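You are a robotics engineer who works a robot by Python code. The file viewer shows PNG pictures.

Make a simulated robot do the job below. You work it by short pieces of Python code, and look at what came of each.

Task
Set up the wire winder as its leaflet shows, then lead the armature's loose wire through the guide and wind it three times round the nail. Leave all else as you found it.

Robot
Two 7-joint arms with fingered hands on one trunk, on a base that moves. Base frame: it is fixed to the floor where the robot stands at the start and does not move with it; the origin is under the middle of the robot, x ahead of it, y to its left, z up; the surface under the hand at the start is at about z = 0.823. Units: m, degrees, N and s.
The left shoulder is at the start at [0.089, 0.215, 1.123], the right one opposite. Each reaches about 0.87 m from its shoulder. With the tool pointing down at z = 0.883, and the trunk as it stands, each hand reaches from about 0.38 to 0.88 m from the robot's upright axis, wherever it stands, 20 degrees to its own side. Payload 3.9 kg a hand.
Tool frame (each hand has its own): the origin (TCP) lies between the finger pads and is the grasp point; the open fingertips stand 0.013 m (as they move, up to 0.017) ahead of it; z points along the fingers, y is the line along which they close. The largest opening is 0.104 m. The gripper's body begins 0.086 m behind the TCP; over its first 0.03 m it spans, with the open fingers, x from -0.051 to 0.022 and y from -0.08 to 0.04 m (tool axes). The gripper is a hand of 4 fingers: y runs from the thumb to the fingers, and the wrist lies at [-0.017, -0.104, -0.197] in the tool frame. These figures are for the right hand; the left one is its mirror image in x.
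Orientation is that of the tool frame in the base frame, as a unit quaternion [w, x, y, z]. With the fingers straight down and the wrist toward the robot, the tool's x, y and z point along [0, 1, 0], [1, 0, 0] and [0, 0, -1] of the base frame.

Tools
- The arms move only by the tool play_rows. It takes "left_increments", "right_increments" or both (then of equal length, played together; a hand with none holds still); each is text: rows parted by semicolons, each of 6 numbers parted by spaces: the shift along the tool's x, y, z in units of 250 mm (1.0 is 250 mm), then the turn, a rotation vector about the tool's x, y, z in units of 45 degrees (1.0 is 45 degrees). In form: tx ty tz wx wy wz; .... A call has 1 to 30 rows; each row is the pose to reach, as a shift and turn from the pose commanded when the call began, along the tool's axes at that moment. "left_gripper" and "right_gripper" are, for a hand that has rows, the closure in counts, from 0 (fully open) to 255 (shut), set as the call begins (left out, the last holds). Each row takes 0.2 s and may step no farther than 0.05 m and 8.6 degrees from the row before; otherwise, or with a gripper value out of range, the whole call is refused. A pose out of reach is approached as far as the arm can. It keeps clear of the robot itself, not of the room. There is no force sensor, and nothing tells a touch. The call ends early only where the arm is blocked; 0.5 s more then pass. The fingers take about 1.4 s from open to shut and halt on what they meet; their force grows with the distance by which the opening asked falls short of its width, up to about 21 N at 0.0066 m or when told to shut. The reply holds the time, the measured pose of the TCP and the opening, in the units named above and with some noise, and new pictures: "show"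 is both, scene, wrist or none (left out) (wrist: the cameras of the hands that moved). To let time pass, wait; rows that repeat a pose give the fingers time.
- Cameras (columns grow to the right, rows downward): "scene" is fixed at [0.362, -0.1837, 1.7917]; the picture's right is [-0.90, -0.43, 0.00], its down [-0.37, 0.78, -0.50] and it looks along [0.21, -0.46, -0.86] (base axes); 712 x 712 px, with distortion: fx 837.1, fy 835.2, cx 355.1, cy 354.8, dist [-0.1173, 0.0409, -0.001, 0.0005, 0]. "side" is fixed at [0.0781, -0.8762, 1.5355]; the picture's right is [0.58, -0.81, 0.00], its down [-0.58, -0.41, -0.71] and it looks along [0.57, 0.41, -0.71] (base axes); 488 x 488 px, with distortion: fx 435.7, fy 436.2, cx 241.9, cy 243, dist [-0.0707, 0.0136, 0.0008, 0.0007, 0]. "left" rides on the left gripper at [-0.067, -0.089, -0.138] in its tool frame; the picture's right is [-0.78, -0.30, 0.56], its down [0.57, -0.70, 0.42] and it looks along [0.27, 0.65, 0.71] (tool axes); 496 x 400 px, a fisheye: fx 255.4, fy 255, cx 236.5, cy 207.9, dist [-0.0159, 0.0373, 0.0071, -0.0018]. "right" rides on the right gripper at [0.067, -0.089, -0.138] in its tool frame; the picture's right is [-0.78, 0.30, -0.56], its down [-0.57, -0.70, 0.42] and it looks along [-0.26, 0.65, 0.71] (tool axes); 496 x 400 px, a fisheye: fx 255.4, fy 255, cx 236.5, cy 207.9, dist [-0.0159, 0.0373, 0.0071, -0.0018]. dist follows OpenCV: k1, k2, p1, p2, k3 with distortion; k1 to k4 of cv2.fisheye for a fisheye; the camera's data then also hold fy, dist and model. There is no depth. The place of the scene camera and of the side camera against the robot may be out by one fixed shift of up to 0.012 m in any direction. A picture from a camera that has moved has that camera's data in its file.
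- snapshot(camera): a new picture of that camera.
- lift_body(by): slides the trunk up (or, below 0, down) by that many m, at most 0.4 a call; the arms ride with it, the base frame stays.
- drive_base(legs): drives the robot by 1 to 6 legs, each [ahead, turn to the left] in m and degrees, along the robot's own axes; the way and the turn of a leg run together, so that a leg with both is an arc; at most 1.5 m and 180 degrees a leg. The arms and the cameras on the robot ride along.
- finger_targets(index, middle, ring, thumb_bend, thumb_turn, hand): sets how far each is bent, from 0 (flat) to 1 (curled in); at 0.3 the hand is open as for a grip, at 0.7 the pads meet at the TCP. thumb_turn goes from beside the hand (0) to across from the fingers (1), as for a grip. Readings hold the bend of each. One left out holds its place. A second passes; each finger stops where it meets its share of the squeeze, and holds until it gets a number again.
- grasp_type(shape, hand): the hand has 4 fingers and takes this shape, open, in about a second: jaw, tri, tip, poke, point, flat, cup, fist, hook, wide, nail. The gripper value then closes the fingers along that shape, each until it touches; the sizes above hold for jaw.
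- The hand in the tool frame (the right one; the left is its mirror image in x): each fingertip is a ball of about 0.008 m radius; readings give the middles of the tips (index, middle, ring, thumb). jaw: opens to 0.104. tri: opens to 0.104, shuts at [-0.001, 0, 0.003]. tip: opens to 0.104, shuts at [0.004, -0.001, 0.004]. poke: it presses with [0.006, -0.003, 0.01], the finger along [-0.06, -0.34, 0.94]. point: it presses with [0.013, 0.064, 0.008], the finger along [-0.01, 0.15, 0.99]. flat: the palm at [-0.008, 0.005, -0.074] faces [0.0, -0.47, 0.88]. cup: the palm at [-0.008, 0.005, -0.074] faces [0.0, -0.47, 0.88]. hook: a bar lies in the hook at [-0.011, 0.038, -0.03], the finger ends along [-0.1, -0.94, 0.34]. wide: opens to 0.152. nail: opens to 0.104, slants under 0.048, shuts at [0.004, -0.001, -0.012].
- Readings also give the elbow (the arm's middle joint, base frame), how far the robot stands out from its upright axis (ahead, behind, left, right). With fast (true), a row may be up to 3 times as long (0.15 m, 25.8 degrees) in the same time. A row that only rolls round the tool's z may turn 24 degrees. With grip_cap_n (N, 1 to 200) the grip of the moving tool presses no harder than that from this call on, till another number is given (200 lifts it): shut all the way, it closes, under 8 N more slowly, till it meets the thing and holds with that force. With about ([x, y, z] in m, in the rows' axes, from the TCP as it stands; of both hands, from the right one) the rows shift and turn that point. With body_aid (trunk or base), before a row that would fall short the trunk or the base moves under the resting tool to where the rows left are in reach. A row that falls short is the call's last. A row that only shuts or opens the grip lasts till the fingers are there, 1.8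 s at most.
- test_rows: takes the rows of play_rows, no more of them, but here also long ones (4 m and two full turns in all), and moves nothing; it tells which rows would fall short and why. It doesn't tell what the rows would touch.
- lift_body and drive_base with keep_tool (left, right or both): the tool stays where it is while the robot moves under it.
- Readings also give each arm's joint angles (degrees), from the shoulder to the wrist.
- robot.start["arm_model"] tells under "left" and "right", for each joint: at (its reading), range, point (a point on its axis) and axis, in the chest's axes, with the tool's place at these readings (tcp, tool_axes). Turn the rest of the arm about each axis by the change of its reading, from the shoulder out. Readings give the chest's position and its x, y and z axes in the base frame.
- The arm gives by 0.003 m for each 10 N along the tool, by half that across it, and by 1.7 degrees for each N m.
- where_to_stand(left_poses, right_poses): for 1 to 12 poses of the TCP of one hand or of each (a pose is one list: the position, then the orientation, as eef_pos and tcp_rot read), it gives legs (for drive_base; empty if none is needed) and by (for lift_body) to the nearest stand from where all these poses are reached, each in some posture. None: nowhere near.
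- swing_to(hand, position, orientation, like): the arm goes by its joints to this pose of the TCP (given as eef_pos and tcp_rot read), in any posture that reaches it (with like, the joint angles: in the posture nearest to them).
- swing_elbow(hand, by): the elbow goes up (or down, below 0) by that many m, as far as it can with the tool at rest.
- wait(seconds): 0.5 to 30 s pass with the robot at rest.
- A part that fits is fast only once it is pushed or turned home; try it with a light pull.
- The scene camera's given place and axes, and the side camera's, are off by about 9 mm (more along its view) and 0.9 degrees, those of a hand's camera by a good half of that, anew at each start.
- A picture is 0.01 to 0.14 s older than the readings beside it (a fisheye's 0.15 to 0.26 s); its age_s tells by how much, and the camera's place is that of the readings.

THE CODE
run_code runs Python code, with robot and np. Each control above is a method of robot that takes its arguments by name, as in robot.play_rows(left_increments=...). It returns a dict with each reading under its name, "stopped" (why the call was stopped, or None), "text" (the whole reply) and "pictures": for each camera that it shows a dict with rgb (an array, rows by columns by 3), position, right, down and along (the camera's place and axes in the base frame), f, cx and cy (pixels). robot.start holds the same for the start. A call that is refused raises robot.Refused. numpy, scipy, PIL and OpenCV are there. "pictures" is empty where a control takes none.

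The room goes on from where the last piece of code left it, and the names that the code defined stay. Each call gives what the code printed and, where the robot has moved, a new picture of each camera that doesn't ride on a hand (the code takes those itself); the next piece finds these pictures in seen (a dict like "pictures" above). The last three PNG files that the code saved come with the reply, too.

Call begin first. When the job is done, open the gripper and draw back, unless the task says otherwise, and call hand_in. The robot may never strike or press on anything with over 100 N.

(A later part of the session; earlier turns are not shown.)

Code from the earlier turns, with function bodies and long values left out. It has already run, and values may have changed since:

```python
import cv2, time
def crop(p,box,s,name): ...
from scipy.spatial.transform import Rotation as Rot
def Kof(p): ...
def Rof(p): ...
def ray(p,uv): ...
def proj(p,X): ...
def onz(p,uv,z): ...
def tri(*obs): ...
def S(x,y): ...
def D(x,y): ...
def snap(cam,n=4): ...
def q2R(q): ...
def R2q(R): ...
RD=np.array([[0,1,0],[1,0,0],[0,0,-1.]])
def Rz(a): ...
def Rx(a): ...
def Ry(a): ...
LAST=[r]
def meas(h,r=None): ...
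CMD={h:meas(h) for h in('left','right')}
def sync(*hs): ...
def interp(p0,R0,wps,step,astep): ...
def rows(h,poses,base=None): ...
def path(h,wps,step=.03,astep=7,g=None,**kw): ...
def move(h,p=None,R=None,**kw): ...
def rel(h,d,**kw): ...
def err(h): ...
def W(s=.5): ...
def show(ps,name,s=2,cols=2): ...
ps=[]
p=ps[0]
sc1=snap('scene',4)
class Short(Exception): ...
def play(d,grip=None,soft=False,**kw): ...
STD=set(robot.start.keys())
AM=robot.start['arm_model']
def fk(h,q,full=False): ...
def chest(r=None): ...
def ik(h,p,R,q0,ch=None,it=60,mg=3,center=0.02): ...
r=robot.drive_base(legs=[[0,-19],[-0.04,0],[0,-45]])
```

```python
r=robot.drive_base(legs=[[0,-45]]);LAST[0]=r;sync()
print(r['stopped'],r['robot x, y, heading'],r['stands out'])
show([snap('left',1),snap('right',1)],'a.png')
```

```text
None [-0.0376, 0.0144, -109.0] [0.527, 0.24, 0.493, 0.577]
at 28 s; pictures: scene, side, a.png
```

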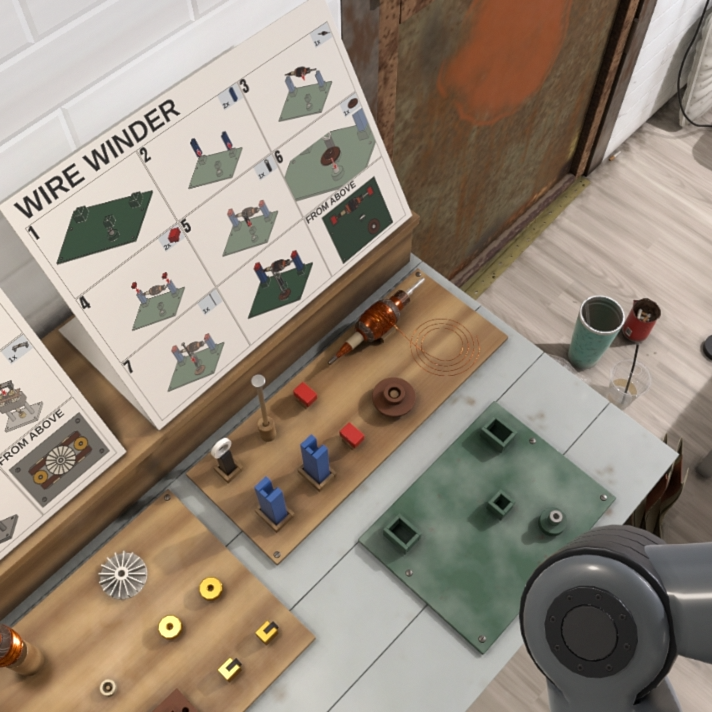

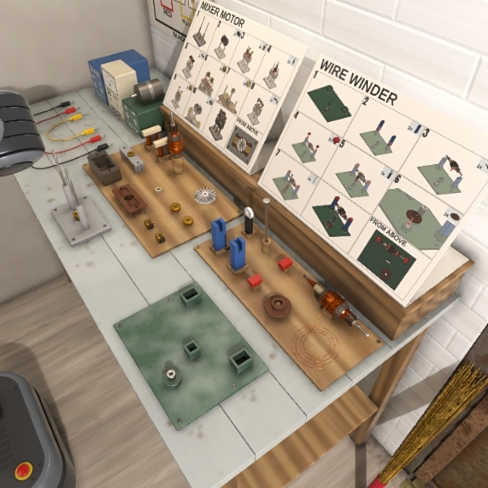

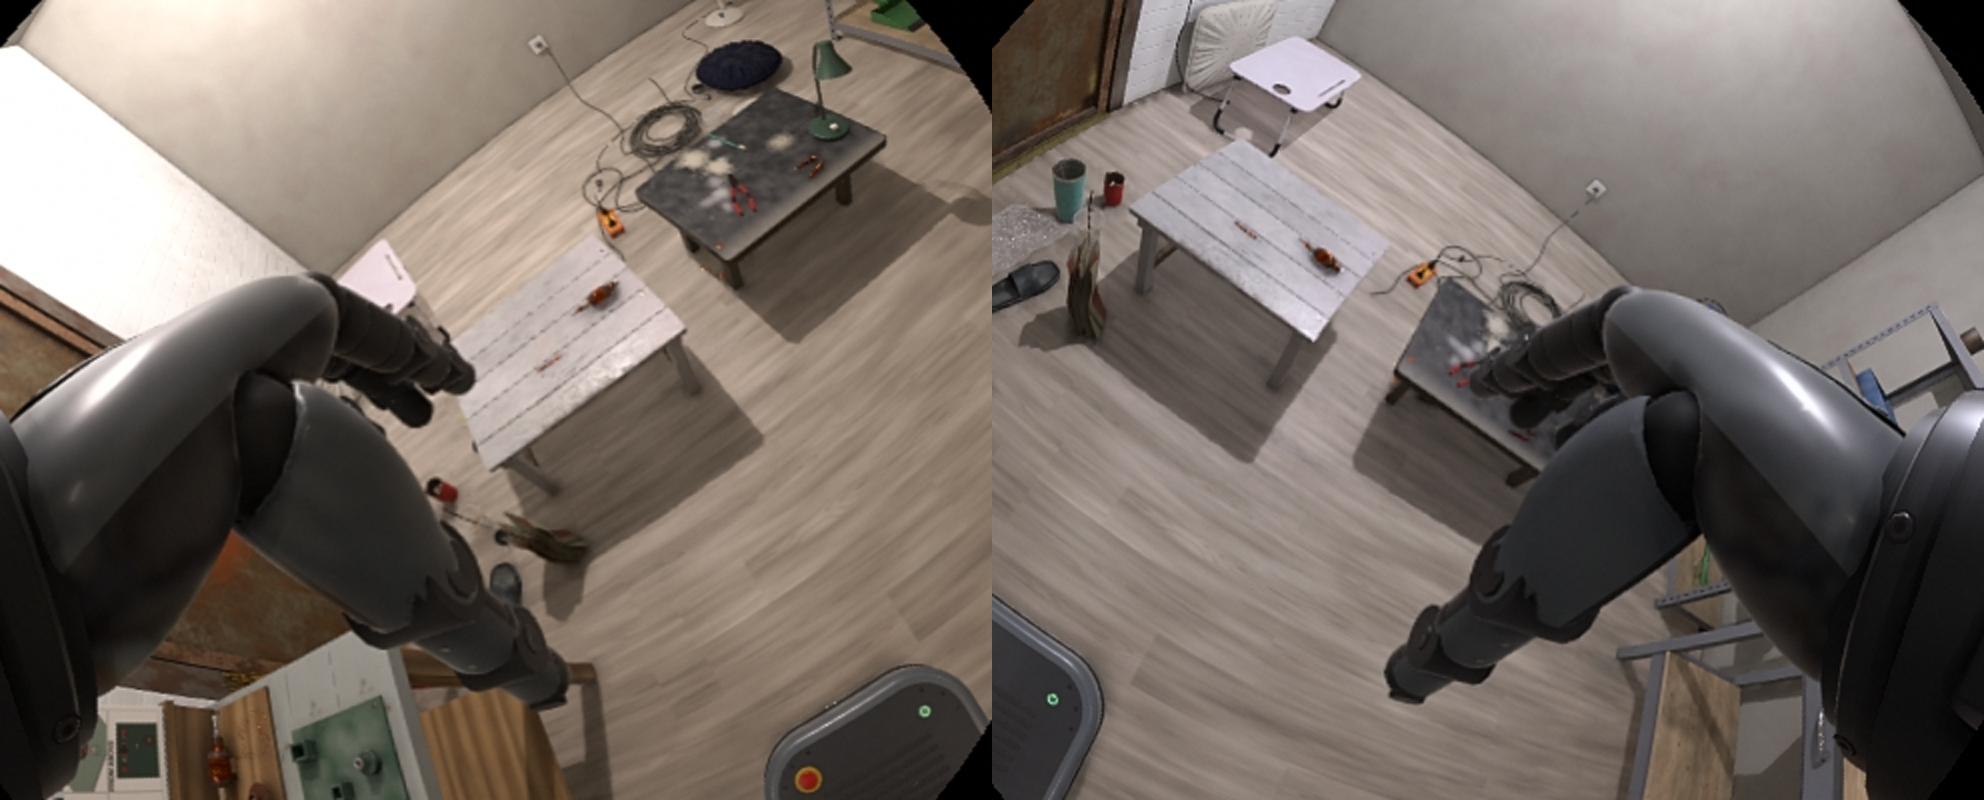

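```python
p=snap('right',1); print(onz(p,((1640-992)/2,720/2),0),onz(p,((1625-992)/2,655/2),0.5))
r=robot.drive_base(legs=[[0.40,0],[0,90]]);LAST[0]=r;sync()
print(r['stopped'],r['robot x, y, heading'],r['stands out'],r['chest position'],r['chest axes'])
show([snap('left',1),snap('right',1)],'a.png')
```

```text
[-2.0321 -0.0877  0.    ] [-1.333  -0.2941  0.5   ]
None [-0.1701, -0.3651, -19.3] [0.528, 0.242, 0.492, 0.578] [-0.168, -0.3632, 1.1022] [[0.9447, -0.3279, 0.0], [0.3279, 0.9447, 0.0004], [-0.0001, -0.0004, 1.0]]
at 35 s; pictures: scene, side, a.png
```

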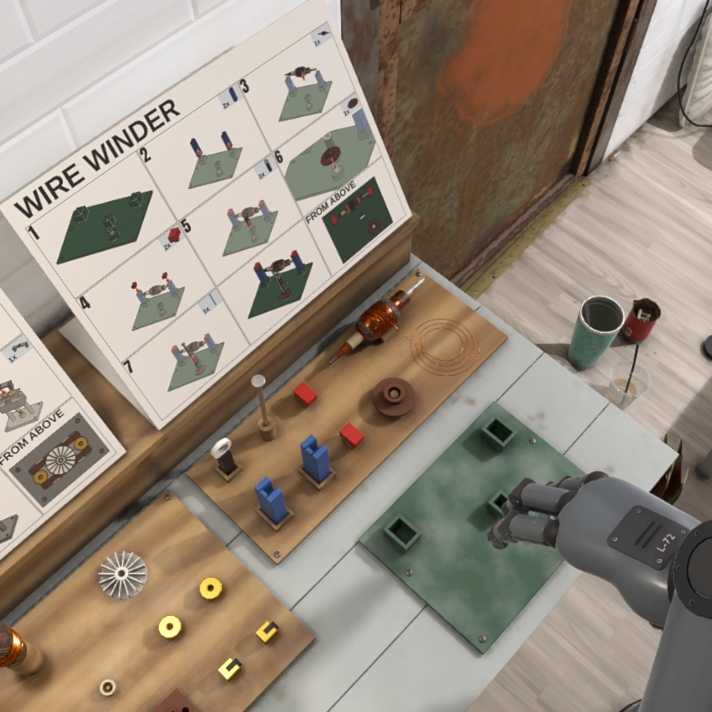

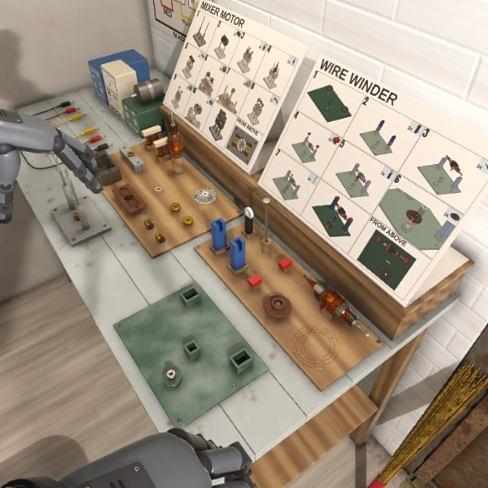

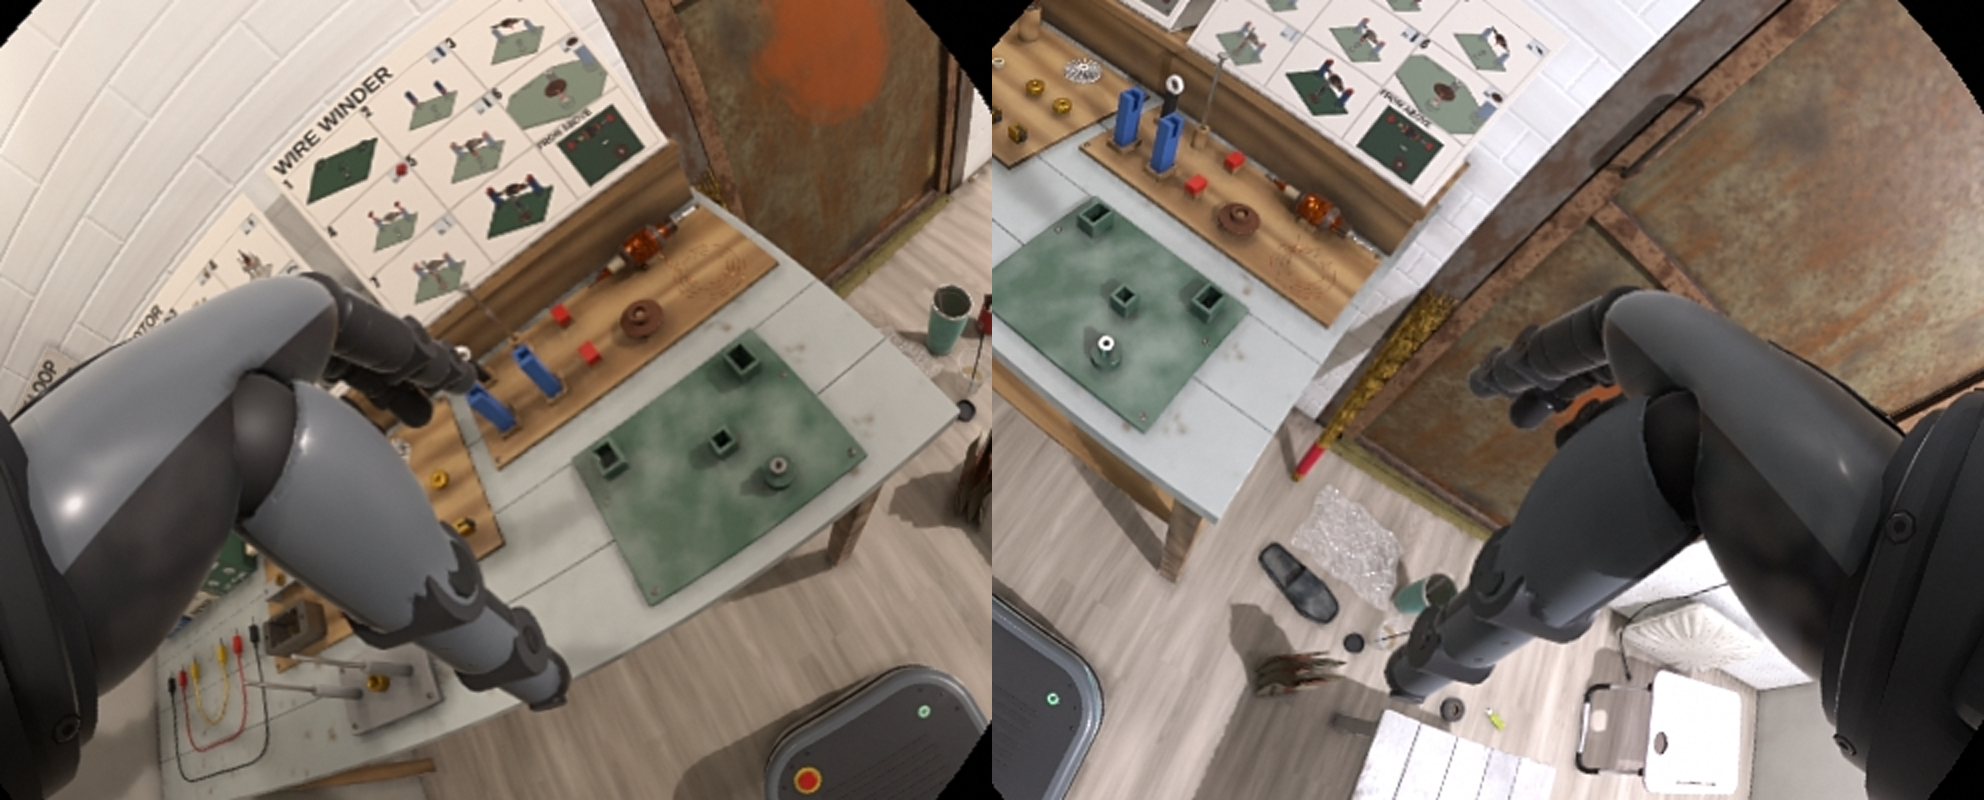

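```python
WB=Rz(-19.0)
def meas(h,r=None):
    r=r or LAST[0]; return WB.T@np.array(r[h+'_eef_pos']),WB.T@q2R(r[h+'_tcp_rot'])
def chest(r=None):
    r=r or LAST[0]; return WB.T@np.array(r['chest position']),WB.T@np.array(r['chest axes']).T
def tob(p):
    p=dict(p)
    for k in('position','right','down','along'): p[k]=WB.T@np.array(p[k])
    return p
def rawsnap(cam,n=1):
    ps=[robot.snapshot(camera=cam)['pictures'][cam] for _ in range(n)]
    p=tob(ps[-1]); p['rgb']=np.clip(np.mean([q['rgb'] for q in ps],0)+.5,0,255).astype(np.uint8); p['cam']=cam
    if cam in CMD: p['cmd']=CMD[cam];p['meas']=meas(cam);p['q']=LAST[0][cam+'_joint angles'];p['tips']=np.array(LAST[0][cam+'_fingertips']);p['chest']=chest()
    return p
sync()
def T(yaw=0,pitch=0,roll=0):
    # yaw about z; pitch>0: fingers point forward (away from the wrist side); roll>0: fingers point left
    return Rz(yaw)@Ry(-pitch)@Rx(roll)@RD
def trim(h,g=.5):
    p,R=meas(h); CMD[h]=(CMD[h][0]+g*(p-CMD[h][0]),R)
def J(h): return LAST[0][h+'_joint angles']
print(CMD,J('left'),J('right'))
def check(h,poses,ch=None,q=None):
    q=np.array(J(h) if q is None else q);out=[]
    for p,R in poses:
        q,e=ik(h,p,R,q,ch);out.append((np.round(q),round(e*1000,1)))
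    return out
VR=[([.48,-.55,1.05],T(0)),([.58,-.55,1.02],T(-20)),([.62,-.62,1.0],T(10)),([.60,-.5,1.03],T(30,10)),([.55,-.42,1.0],T(0,15)),([.62,-.40,1.03],T(-20,10)),([.5,-.48,.97],T(-25,0)),([.45,-.55,.96],T(15,20)),([.55,-.6,1.08],T(50,0)),([.5,-.5,1.12],T(0,-10,-15))]
for dz in(0,.1,.2):
    c,C=chest();print(dz)
    for o in check('right',VR,(c+[0,0,dz],C)):print(o)
```

```text
{'left': (array([ 0.4109, -0.2989,  1.171 ]), array([[ 0.0066,  1.    , -0.0005],
       [ 1.    , -0.0066,  0.0028],
       [ 0.0028, -0.0005, -1.    ]])), 'right': (array([ 0.3587, -0.6983,  1.146 ]), array([[ 0.0022,  1.    , -0.0028],
       [ 1.    , -0.0022, -0.0005],
       [-0.0005, -0.0028, -1.    ]]))} [104.4, 76.8, -56.8, 110.8, -87.6, 95.4, -121.0] [-44.7, 98.0, 86.9, 135.9, 103.0, -85.5, 47.1]
0
(array([-36., 137.,  55., 127.,  90., -56.,  73.]), np.float64(0.1))
(array([-63., 144.,  73., 112.,  77., -65.,  88.]), np.float64(35.4))
(array([-63., 144.,  65.,  97.,  94., -42.,  41.]), np.float64(11.1))
(array([-63., 144.,  71., 107.,  89., -31.,  38.]), np.float64(18.7))
(array([-63., 144.,  70., 127.,  49., -53., 100.]), np.float64(66.4))
(array([-63., 144.,  75., 121.,  60., -60., 104.]), np.float64(143.8))
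(array([-63., 144.,  74., 129.,  72., -71., 109.]), np.float64(51.7))
(array([-63., 122.,  50., 141.,  20., -39.,  97.]), np.float64(10.5))
(array([-52., 141.,  67.,  91., 137., -55., -21.]), np.float64(0.0))
(array([-63., 144.,  95., 108.,  92., -89.,  62.]), np.float64(79.6))
0.1
(array([-44., 141.,  46., 131.,  69., -46.,  89.]), np.float64(0.1))
(array([-63., 144.,  59., 118.,  65., -54., 100.]), np.float64(55.3))
(array([-63., 144.,  50., 105.,  76., -26.,  59.]), np.float64(36.2))
(array([-63., 144.,  54., 113.,  59., -16.,  64.]), np.float64(43.8))
(array([-63., 144.,  55., 129.,  32., -46., 113.]), np.float64(98.2))
(array([-63., 144.,  63., 125.,  50., -53., 113.]), np.float64(164.2))
(array([-63., 144.,  58., 133.,  58., -60., 119.]), np.float64(81.0))
(array([-58., 139.,  26., 133., -14., -40., 135.]), np.float64(0.0))
(array([-55., 144.,  41.,  86., -18.,  40., 124.]), np.float64(0.0))
(array([-24., 144.,  19., 104., -32.,  36., 169.]), np.float64(174.8))
0.2
(array([-63., 144.,  46., 129.,  44., -43., 104.]), np.float64(9.6))
(array([-63., 144.,  46., 121.,  50., -43., 113.]), np.float64(95.6))
(array([-63., 144.,  36., 109.,  45., -15.,  88.]), np.float64(84.8))
(array([-63., 144.,  39., 111.,  11.,  -7., 107.]), np.float64(95.1))
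(array([-63., 144.,  43., 129.,  16., -40., 125.]), np.float64(147.2))
(array([-63., 144.,  52., 126.,  40., -47., 121.]), np.float64(200.3))
(array([-63., 144.,  44., 134.,  43., -50., 128.]), np.float64(128.1))
(array([-63., 144.,  21., 127., -30., -38., 151.]), np.float64(53.5))
(array([-63., 144.,  37.,  94.,  -9.,  26., 111.]), np.float64(19.1))
(array([-37., 144.,  20., 108., -33.,  21., 169.]), np.float64(176.5))
at 35 s; pictures: none, as the robot has not moved
```

```python
rng=np.random.default_rng(0)
def margin(h,q):
    lo,hi=np.array(AM[h]['range']).T; return np.minimum(q-lo,hi-q).min()
def elbow(h,q,ch=None):
    c,C=ch or chest(); return c+C@fk(h,q,True)[2][3]
def ikall(h,p,R,n=25,ch=None):
    lo,hi=np.array(AM[h]['range']).T;out=[]
    for i in range(n):
        q,e=ik(h,p,R,rng.uniform(lo,hi),ch,it=80)
        if e<1e-3 and not any(abs(q-o).max()<20 for o in out): out.append(q)
    return sorted(out,key=lambda q:-margin(h,q))
for pp,RR in [([.55,-.5,1.05],T(0)),([.58,-.45,.92],T(0))]:
    for q in ikall('right',pp,RR): print(np.round(q),round(margin('right',q)),elbow('right',q))
    print()
ql=np.array(J('left'));print(fk('left',ql)[0])
import itertools
for s in itertools.product([1,-1],repeat=4):
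    q=ql*np.array([1,1,s[0],1,s[1],s[2],s[3]]);pp,RR=fk('right',q)
    if np.linalg.norm(pp-fk('left',ql)[0]*[1,-1,1])<.02: print(s,pp,RR)
```

```text
[  86.   64.  -58.   96. -107.   83. -129.] 32 [ 0.2663 -0.8003  1.1769]
[ 119.   70. -103.  118.   81.  -63.   77.] 26 [ 0.2231 -0.7886  1.2804]
[ 74.  59. -50. 116.  62. -92.  68.] 23 [ 0.2745 -0.7993  1.1239]

[  80.   52.  -67.   91. -120.   73. -121.] 42 [ 0.3004 -0.7615  1.1282]
[ 111.   51. -109.   90.  -97.   51. -112.] 38 [ 0.289  -0.7209  1.25  ]
[ 68.  48. -64. 109.  46. -81.  74.] 34 [ 0.2946 -0.7646  1.0711]
[ 103.   55. -104.  111.   62.  -58.   90.] 33 [ 0.2894 -0.7479  1.2186]
[  41.    9.  -26.  100.    6. -101.   38.] 14 [ 0.2502 -0.626   0.9042]

[0.45   0.1007 0.0684]
(1, 1, 1, 1) [ 0.4499 -0.1005  0.0682] [[-0.001   1.     -0.0005]
 [ 1.      0.001  -0.0002]
 [-0.0002 -0.0005 -1.    ]]
at 35 s; pictures: none, as the robot has not moved
```

```python
def swing(h,p,R,like=None):
    a=dict(hand=h,position=[float(x) for x in WB@np.array(p)],orientation=R2q(WB@R))
    if like is not None:a['like']=[float(x) for x in like]
    r=robot.swing_to(**a);LAST[0]=r
    for k in r:
        if k not in STD and 'joints allow' not in k: print('NOTE',k,r[k])
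    if r['stopped']: print('STOPPED',r['stopped']);sync(h)
    else: CMD[h]=(np.array(p,float),R)
    return r
try:
    r=swing('right',[.43,-.66,1.17],T(0),[100,76,-57,110,-88,95,-121]);print(J('right'),err('right'))
except robot.Refused as e: print(e)
r=move('left',[.42,-.15,1.17],T(0));print(J('left'),err('left'))
for o in check('right',VR):print(o)
```

```text
[72.4, 100.0, -32.6, 108.2, -82.5, 88.1, -147.3] (array([-0.7, -1.5, -0.2]), array([ 0.05, -0.32, -0.12]))
[91.7, 104.0, -53.4, 112.1, -79.5, 85.2, -144.8] (array([-2.1, -0.9, -2.3]), array([-0.07, -0.09,  0.36]))
(array([  83.,   81.,  -57.,  114., -100.,   80., -127.]), np.float64(0.0))
(array([  97.,   66.,  -78.,   92., -106.,   80., -112.]), np.float64(0.0))
(array([  86.,   74.,  -75.,   83.,  -90.,   58., -160.]), np.float64(0.1))
(array([  84.,   70.,  -69.,   90.,  -89.,   50., -168.]), np.float64(0.0))
(array([ 103.,   57.,  -83.,  106., -121.,   70., -100.]), np.float64(0.0))
(array([ 112.,   39.,  -92.,   75., -108.,   78.,  -98.]), np.float64(0.0))
(array([ 111.,   59.,  -95.,  106., -103.,   80.,  -85.]), np.float64(0.0))
(array([  96.,  100.,  -90.,  139., -128.,   43., -111.]), np.float64(0.1))
(array([  66.,   84.,  -42.,  100.,  -84.,   67., -169.]), np.float64(131.9))
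(array([ 113.,   61.,  -80.,   89.,  -91.,   95., -136.]), np.float64(0.1))
at 43 s; pictures: scene, side
```

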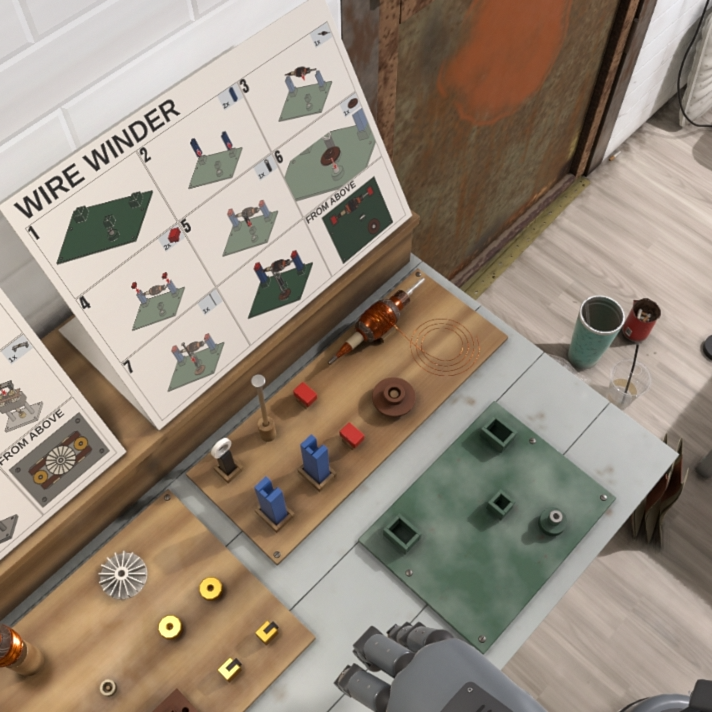

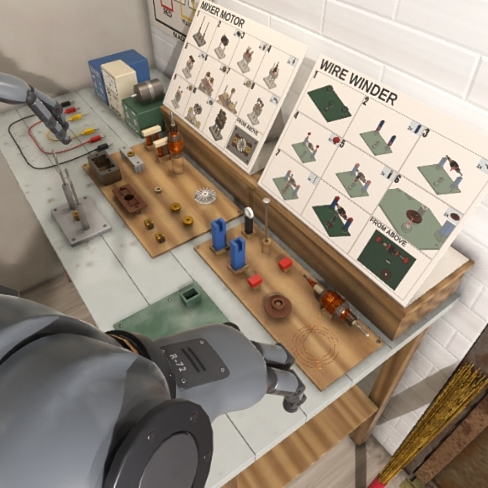

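```python
trim('left',.6);trim('right',.3)
sc1=rawsnap('scene',4)
VR=[([.48,-.58,1.05],T(0)),([.58,-.55,1.02],T(-20)),([.64,-.62,1.0],T(5)),([.60,-.5,1.03],T(20,10)),([.55,-.42,1.0],T(0,15)),([.62,-.40,1.03],T(-25,10)),([.5,-.48,.97],T(-35,0)),([.45,-.55,.96],T(10,15)),([.52,-.5,1.08],T(-55,0)),([.52,-.55,1.1],T(-10,-10,-15)),([.55,-.58,.97],T(-10,10,-20))]
views=[]
for pp,RR in VR:
    move('right',pp,RR);W(.5);views.append(rawsnap('right',2));print(J('right'),err('right'),chest()[0])
move('right',[.43,-.72,1.1],T(0))
show(views,'a.png',1,4)
```

```text
[69.8, 82.4, -42.1, 113.5, -101.4, 82.8, -131.8] (array([0.2, 0.3, 0.2]), array([ 0.  , -0.  ,  0.04])) [-0.0392 -0.3985  1.1019]
[78.9, 60.4, -53.0, 92.5, -119.3, 91.6, -116.2] (array([ 2.5, -0.6, -1.2]), array([ 0.08,  0.08, -0.07])) [-0.0394 -0.3991  1.1025]
[70.7, 64.7, -49.4, 77.9, -107.2, 70.3, -157.3] (array([2.5, 0.6, 0.5]), array([-0.32, -0.07, -0.13])) [-0.0396 -0.399   1.1025]
[71.5, 62.5, -47.9, 93.0, -109.0, 64.5, -153.7] (array([ 0.9,  0.5, -1.6]), array([-0.13,  0.32,  0.06])) [-0.0396 -0.3992  1.1025]
[78.5, 51.5, -55.7, 107.0, -134.1, 83.8, -111.8] (array([ 0. , -0.4,  0.6]), array([0.03, 0.01, 0.04])) [-0.0396 -0.3991  1.1025]
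[90.5, 32.1, -58.2, 74.7, -136.8, 98.3, -104.5] (array([0.2, 0.3, 0.2]), array([-0.14,  0.19, -0.04])) [-0.0395 -0.399   1.1025]
[86.0, 52.9, -64.8, 103.5, -118.4, 104.2, -83.2] (array([-0.8, -0. , -0.4]), array([-0.32,  0.05,  0.11])) [-0.0393 -0.3986  1.1003]
[71.6, 94.4, -60.5, 135.6, -121.0, 55.7, -115.8] (array([ 0.7,  0.8, -0.2]), array([-0.12, -0.03, -0.01])) [-0.0392 -0.3986  1.1003]
[106.1, 51.9, -74.8, 86.5, -104.0, 112.5, -76.4] (array([ 1.3, -0. , -0.1]), array([ 0.  ,  0.  , -0.13])) [-0.0393 -0.3984  1.1008]
[108.3, 63.8, -78.7, 87.6, -95.4, 96.9, -132.6] (array([-0.3, -1.4, -0.9]), array([-0.11, -0.13, -0.03])) [-0.0398 -0.3987  1.1018]
[100.8, 66.0, -88.7, 106.3, -122.2, 84.2, -110.7] (array([ 0.6, -0.2, -1. ]), array([ 0.1 ,  0.16, -0.17])) [-0.0397 -0.3985  1.1013]
at 68 s; pictures: scene, side, a.png
```

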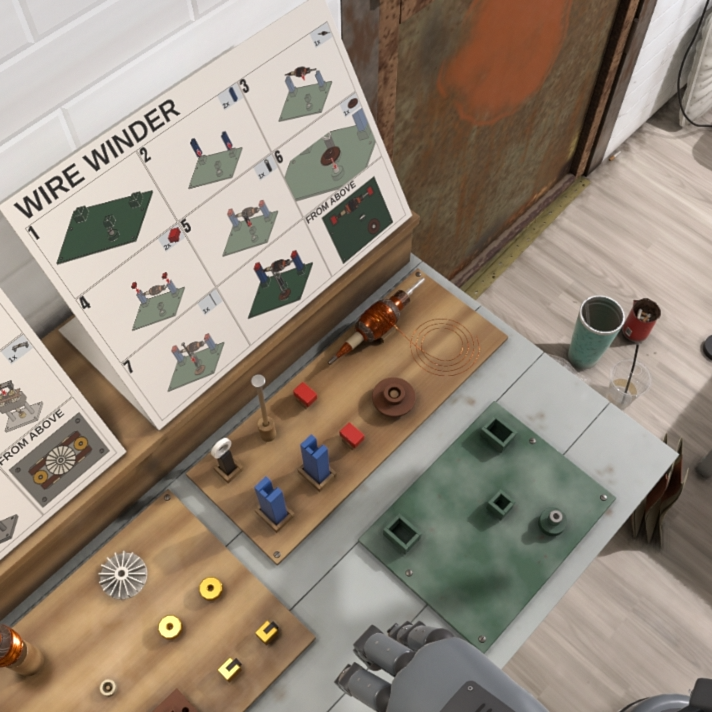

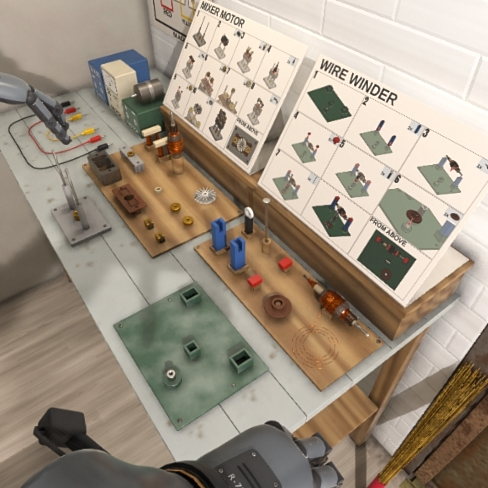

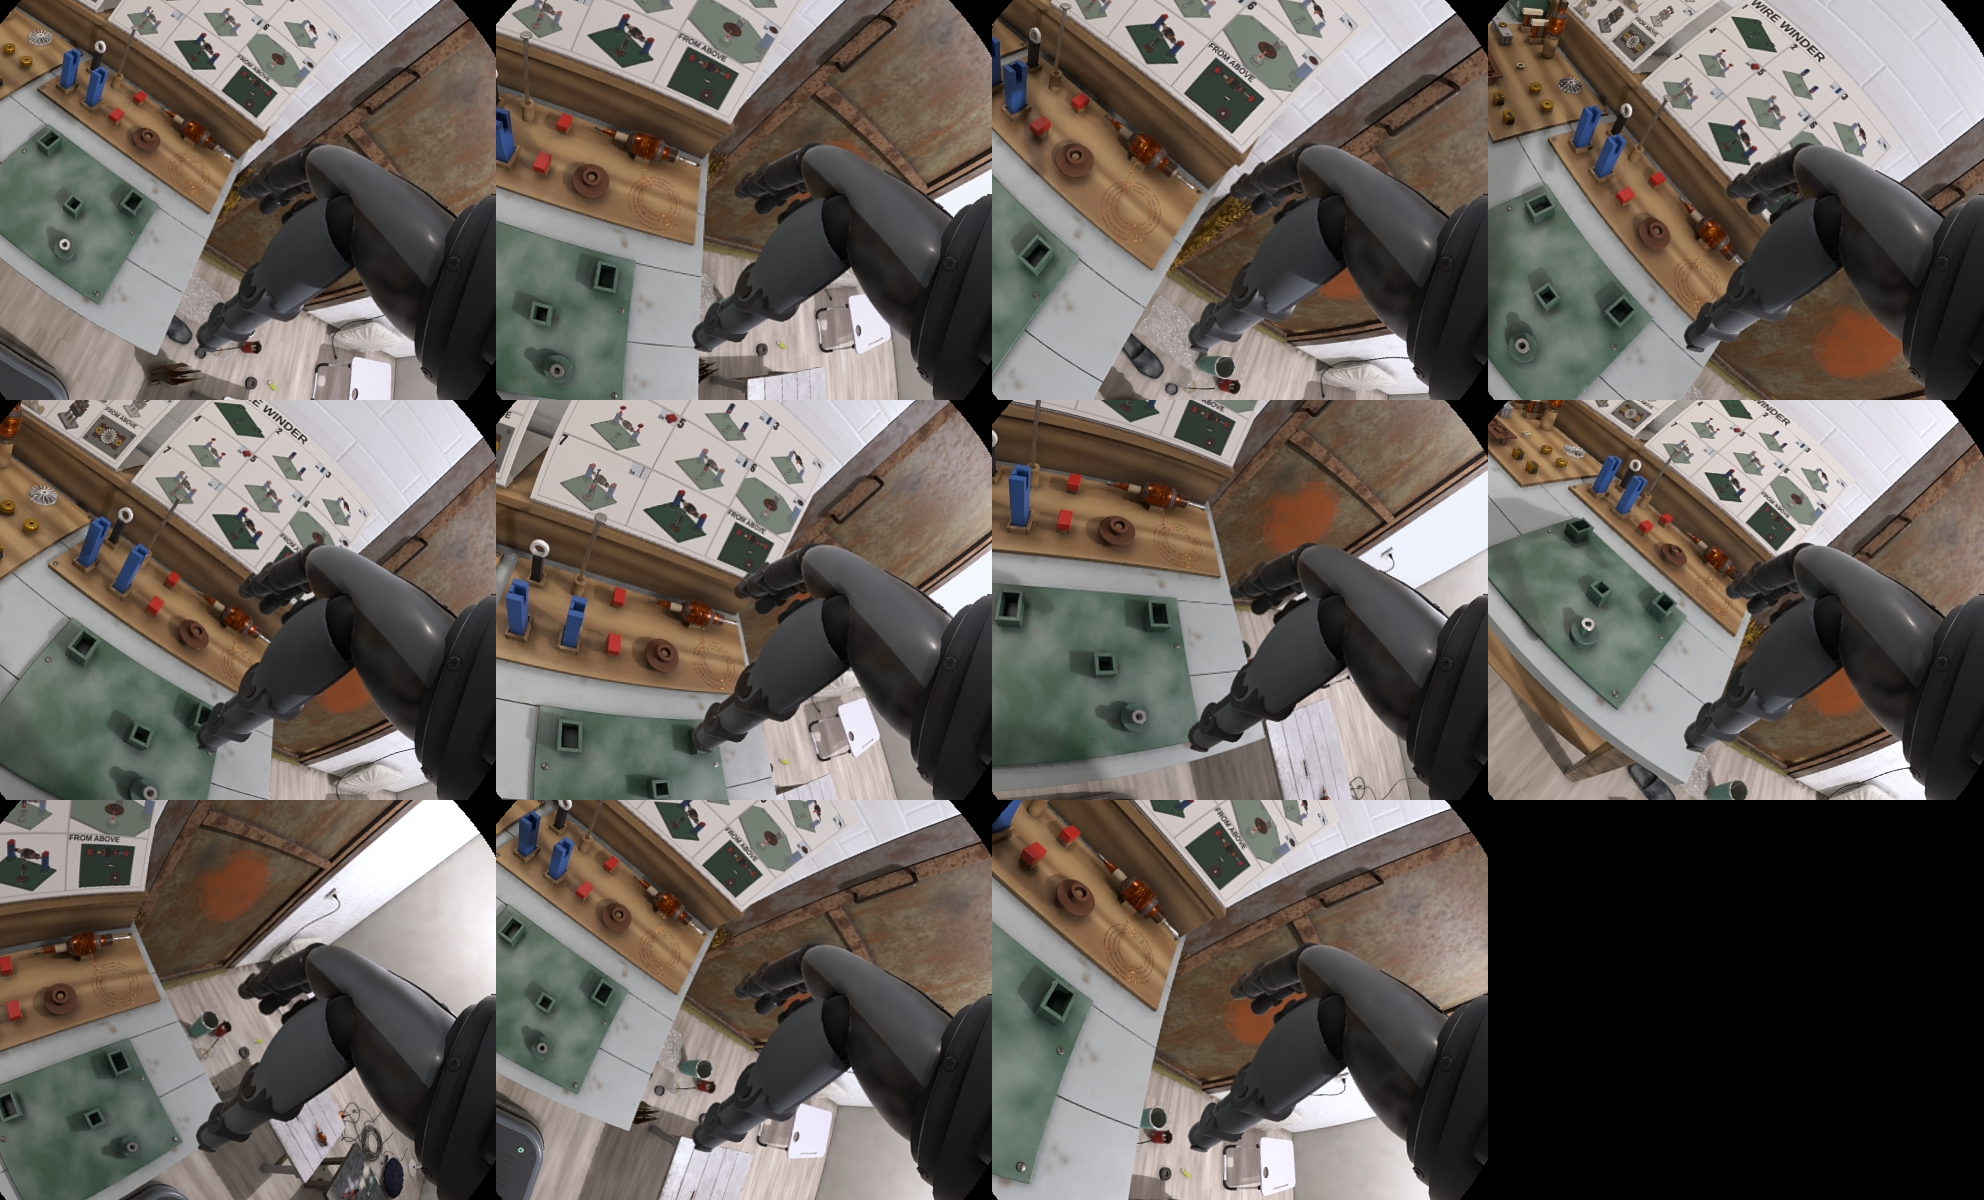

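```python
VL=[([.48,-.24,1.05],T(0)),([.58,-.27,1.03],T(20)),([.62,-.2,1.03],T(-5)),([.60,-.3,1.04],T(-20,10)),([.55,-.40,1.0],T(0,15)),([.62,-.42,1.03],T(25,10)),([.5,-.36,.97],T(35,0)),([.46,-.30,.96],T(-10,15)),([.52,-.32,1.08],T(50,0)),([.52,-.27,1.1],T(10,-10,15)),([.53,-.28,.98],T(10,10,20))]
for pp,RR in VL:
    move('left',pp,RR);W(.5);views.append(rawsnap('left',2));print(J('left'),err('left'),WB.T@LAST[0]['left_elbow'])
move('left',[.40,-.10,1.13],T(0))
W(.5)
sc1=rawsnap('scene',4);sd1=rawsnap('side',4)
show(views[11:],'a.png',1,4)
```

```text
[88.1, 84.5, -62.7, 113.9, -97.3, 77.1, -127.3] (array([ 0.5, -0.8,  0.4]), array([-0.03,  0.16, -0.22])) [0.1899 0.0609 1.2038]
[92.5, 61.7, -69.0, 90.7, -110.5, 86.4, -111.6] (array([ 1.6, -2.2, -0.2]), array([-0.05, -0.1 , -0.19])) [ 0.2786 -0.016   1.1952]
[83.4, 70.7, -64.4, 82.9, -98.3, 67.9, -151.4] (array([ 0.8, -2.5, -1.4]), array([-0.07, -0.09,  0.17])) [0.2438 0.0293 1.172 ]
[83.2, 68.0, -62.9, 92.9, -100.9, 57.7, -151.5] (array([ 0.7, -0.9, -1.1]), array([-0.14,  0.1 , -0.15])) [0.2568 0.0208 1.1703]
[91.1, 51.8, -69.2, 104.5, -127.9, 78.6, -104.1] (array([-0.3, -3. ,  0. ]), array([-0.19,  0.05, -0.24])) [ 0.3051 -0.0534  1.1747]
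[99.1, 31.7, -70.0, 70.9, -126.4, 93.0, -99.5] (array([-2.2, -1.3, -0.2]), array([-0.18,  0.03, -0.48])) [ 0.3336 -0.1567  1.1896]
[92.0, 46.8, -70.9, 98.7, -115.4, 102.5, -78.9] (array([ 0.9, -1.4,  0.6]), array([ 0.18,  0.18, -0.31])) [ 0.3185 -0.0788  1.178 ]
[82.5, 82.1, -69.9, 132.5, -125.8, 62.9, -107.4] (array([ 0.6, -2. ,  0.3]), array([-0.13,  0.04, -0.18])) [0.2001 0.0605 1.1856]
[108.7, 50.7, -77.9, 86.9, -102.0, 108.5, -77.8] (array([ 0.6, -2.1, -0.7]), array([-0.04, -0.23, -0.08])) [ 0.2907 -0.0814  1.2514]
[109.0, 60.8, -78.7, 86.4, -95.3, 97.6, -130.6] (array([ 1.2, -0.7,  0.1]), array([ 0.02, -0.15, -0.3 ])) [ 0.2643 -0.0406  1.2575]
[104.5, 57.4, -88.3, 105.3, -119.3, 90.2, -105.3] (array([ 1.3, -1. , -0.4]), array([-0.07,  0.22, -0.25])) [ 0.2838 -0.0457  1.2331]
at 96 s; pictures: scene, side, a.png
```

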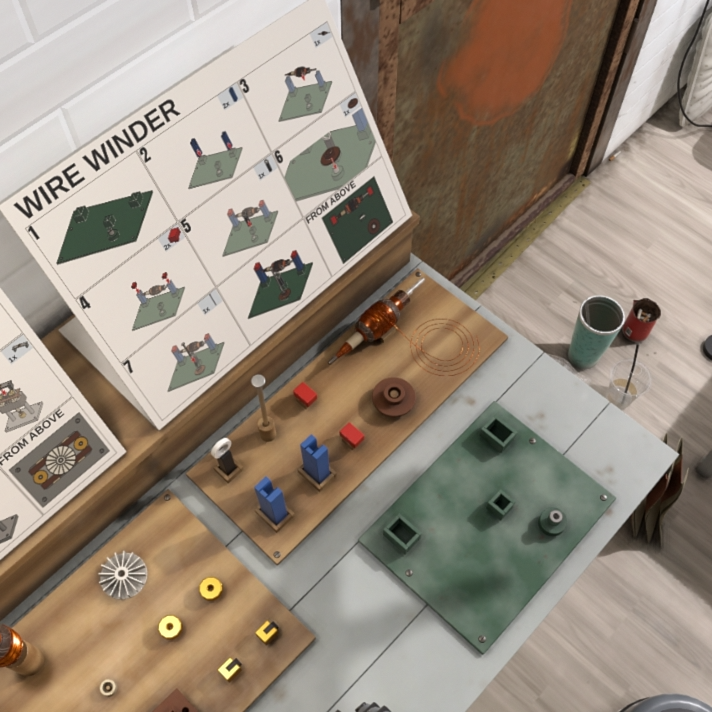

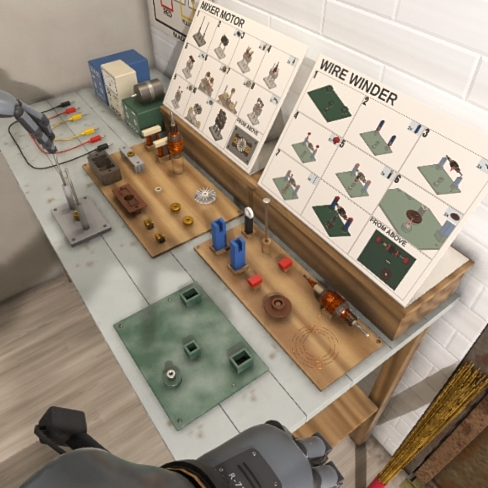

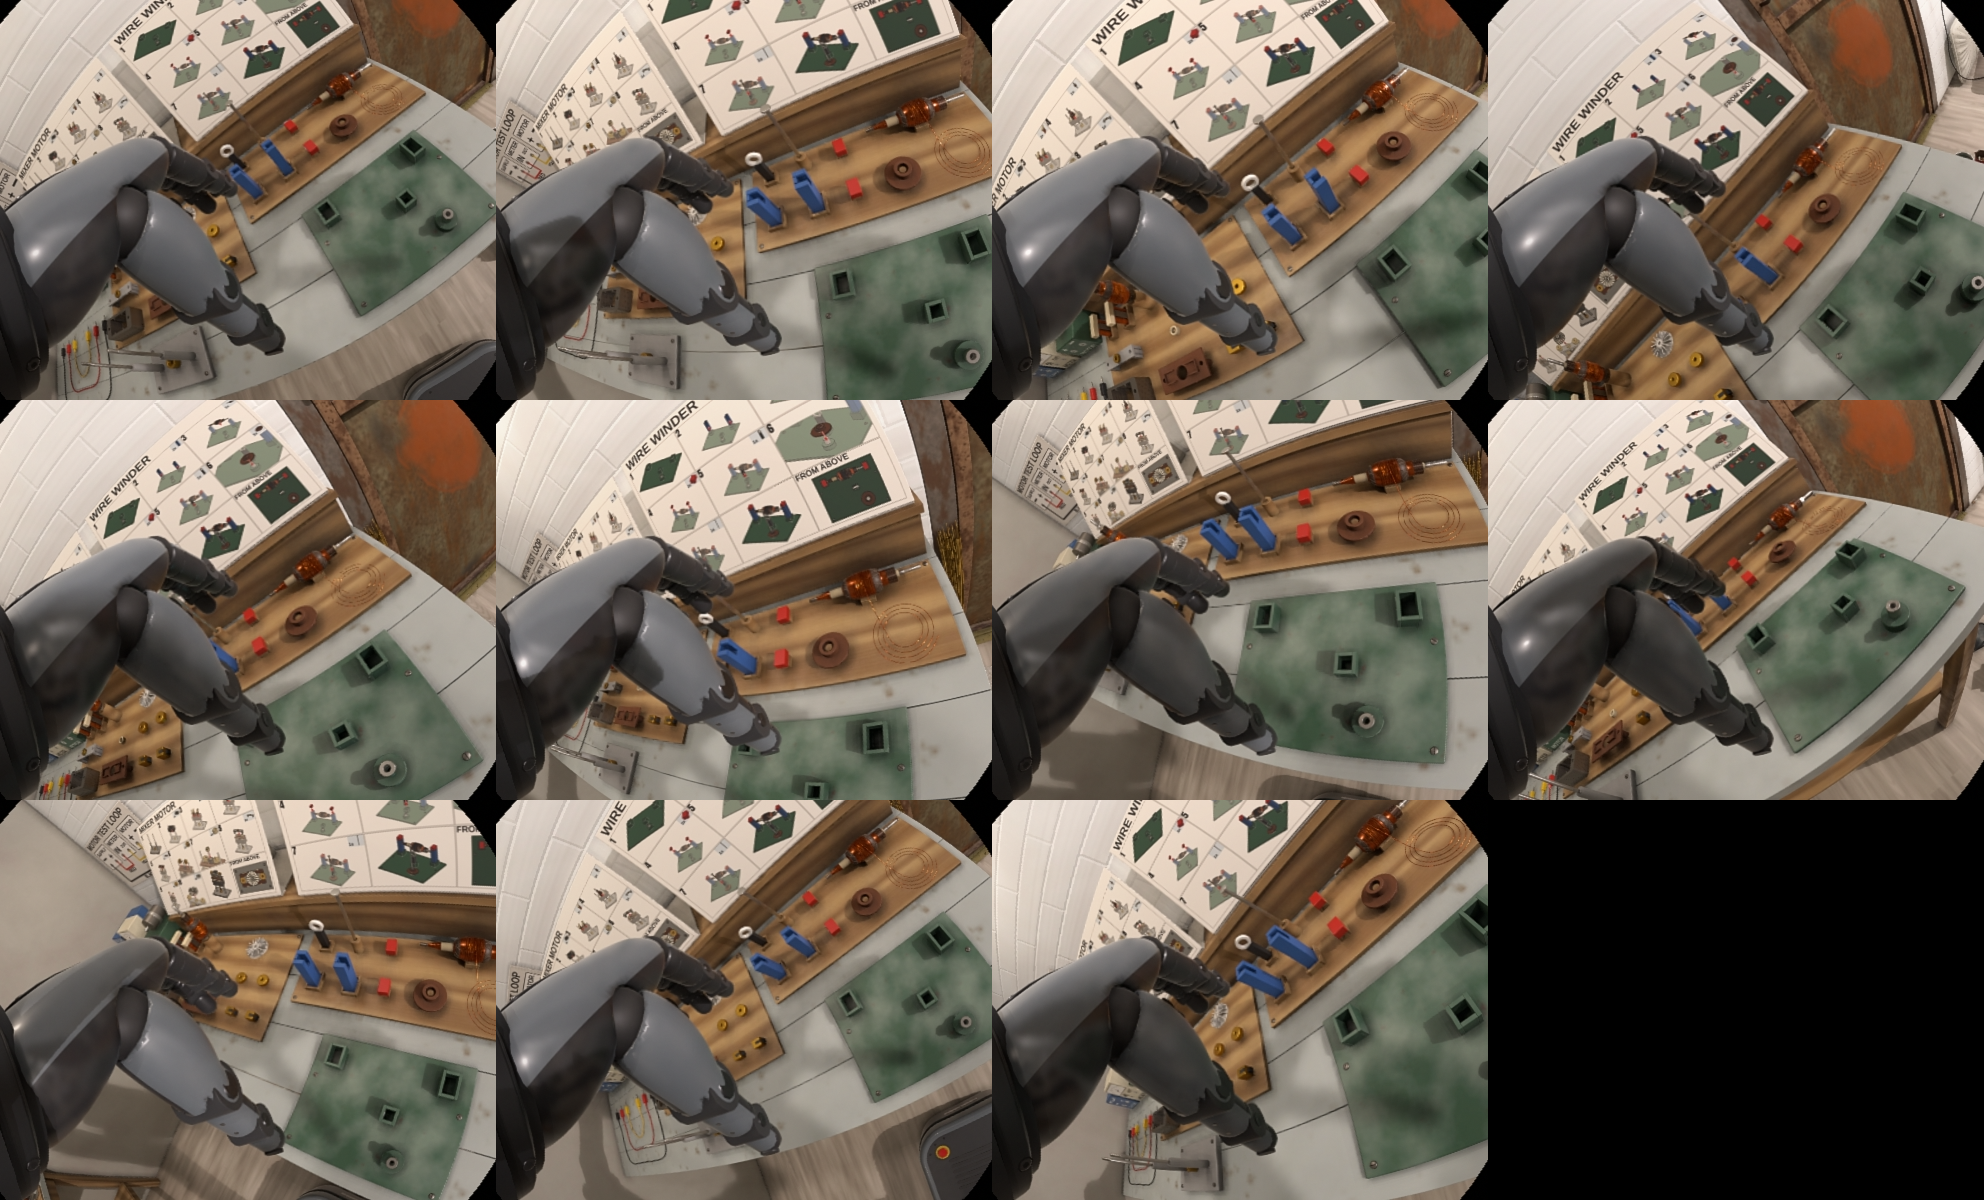

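```python
import pickle
from scipy.optimize import least_squares
from scipy.sparse import lil_matrix
allv=views+[sc1,sd1]
pickle.dump(allv,open('allv.pkl','wb'))
mR=np.full((400,496),255,np.uint8)
cv2.fillPoly(mR,[np.array([(232,185),(270,160),(310,135),(345,142),(400,165),(465,195),(496,185),(496,400),(418,400),(410,345),(365,305),(345,280),(300,322),(250,342),(200,360),(188,335),(230,275),(255,240),(280,222),(255,220)])],0)
mL=np.full((400,496),255,np.uint8)
cv2.fillPoly(mL,[np.array([(0,195),(60,155),(155,128),(190,140),(245,180),(240,200),(215,220),(215,245),(250,280),(292,330),(285,362),(235,352),(175,322),(122,275),(100,310),(55,350),(50,400),(0,400)])],0)
circ=np.zeros((400,496),np.uint8);cv2.circle(circ,(236,208),275,255,-1)
MASK={'right':mR&circ,'left':mL&circ}
sift=cv2.SIFT_create(contrastThreshold=.02,enable_precise_upscale=True)
def feats(p):
    g=cv2.cvtColor(p['rgb'],cv2.COLOR_RGB2GRAY);m=MASK.get(p['cam'])
    g=cv2.resize(g,None,fx=2,fy=2,interpolation=cv2.INTER_CUBIC)
    if m is not None:m=cv2.resize(m,None,fx=2,fy=2,interpolation=cv2.INTER_NEAREST)
    k,d=sift.detectAndCompute(g,m)
    keep=[i for i,x in enumerate(k) if x.size<30]
    uv=(np.array([k[i].pt for i in keep])+.5)/2-.5;d=d[keep];d=np.sqrt(d/d.sum(1,keepdims=True))
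    return uv,d.astype(np.float32),ray(p,uv)
F=[feats(p) for p in allv];print([len(f[0]) for f in F])
pairs=[]
for i in range(len(allv)):
    for j in range(i+1,len(allv)):
        b=allv[j]['position']-allv[i]['position'];b/=np.linalg.norm(b)
        n=np.cross(F[i][2],b);n/=np.linalg.norm(n,axis=1)[:,None]
        e=abs(n@F[j][2].T)
        dd=np.sqrt(np.maximum(2-2*F[i][1]@F[j][1].T,0));dd[e>.045]=9
        a=dd.argmin(1);s=np.partition(dd,1,axis=1);bk=dd.argmin(0)
        for k in np.where((s[:,0]<.42)&(s[:,0]<.75*s[:,1])&(bk[a]==np.arange(len(a))))[0]: pairs.append(((i,k),(j,a[k])))
par={}
def find(x):
    while par.setdefault(x,x)!=x:x=par[x]
    return x
for a,b in pairs: par[find(a)]=find(b)
tr={}
for x in list(par): tr.setdefault(find(x),[]).append(x)
tracks=[]
for t in tr.values():
    if len(t)<3 or len({i for i,k in t})<len(t):continue
    X,e=tri(*[(allv[i],F[i][0][k]) for i,k in t])
    res=[np.linalg.norm(proj(allv[i],X)-F[i][0][k])/allv[i]['f'] for i,k in t]
    if max(res)<.04 and np.linalg.norm(X-[.6,-.4,.9])<1.8: tracks.append((X,[(i,F[i][0][k]) for i,k in t]))
print(len(pairs),len(tracks),np.bincount([i for X,t in tracks for i,_ in t]))
```

```text
[2786, 2336, 2879, 2508, 2691, 2773, 1993, 2814, 2302, 2657, 2295, 2669, 2733, 2150, 1995, 2162, 2868, 2431, 2123, 2603, 2411, 2192, 4940, 5895]
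64821 2281 [532 567 405 504 483 405 340 440 365 555 528 491 591 364 440 465 481 539 356 576 441 323 427 580]
at 96 s; pictures: none, as the robot has not moved
```

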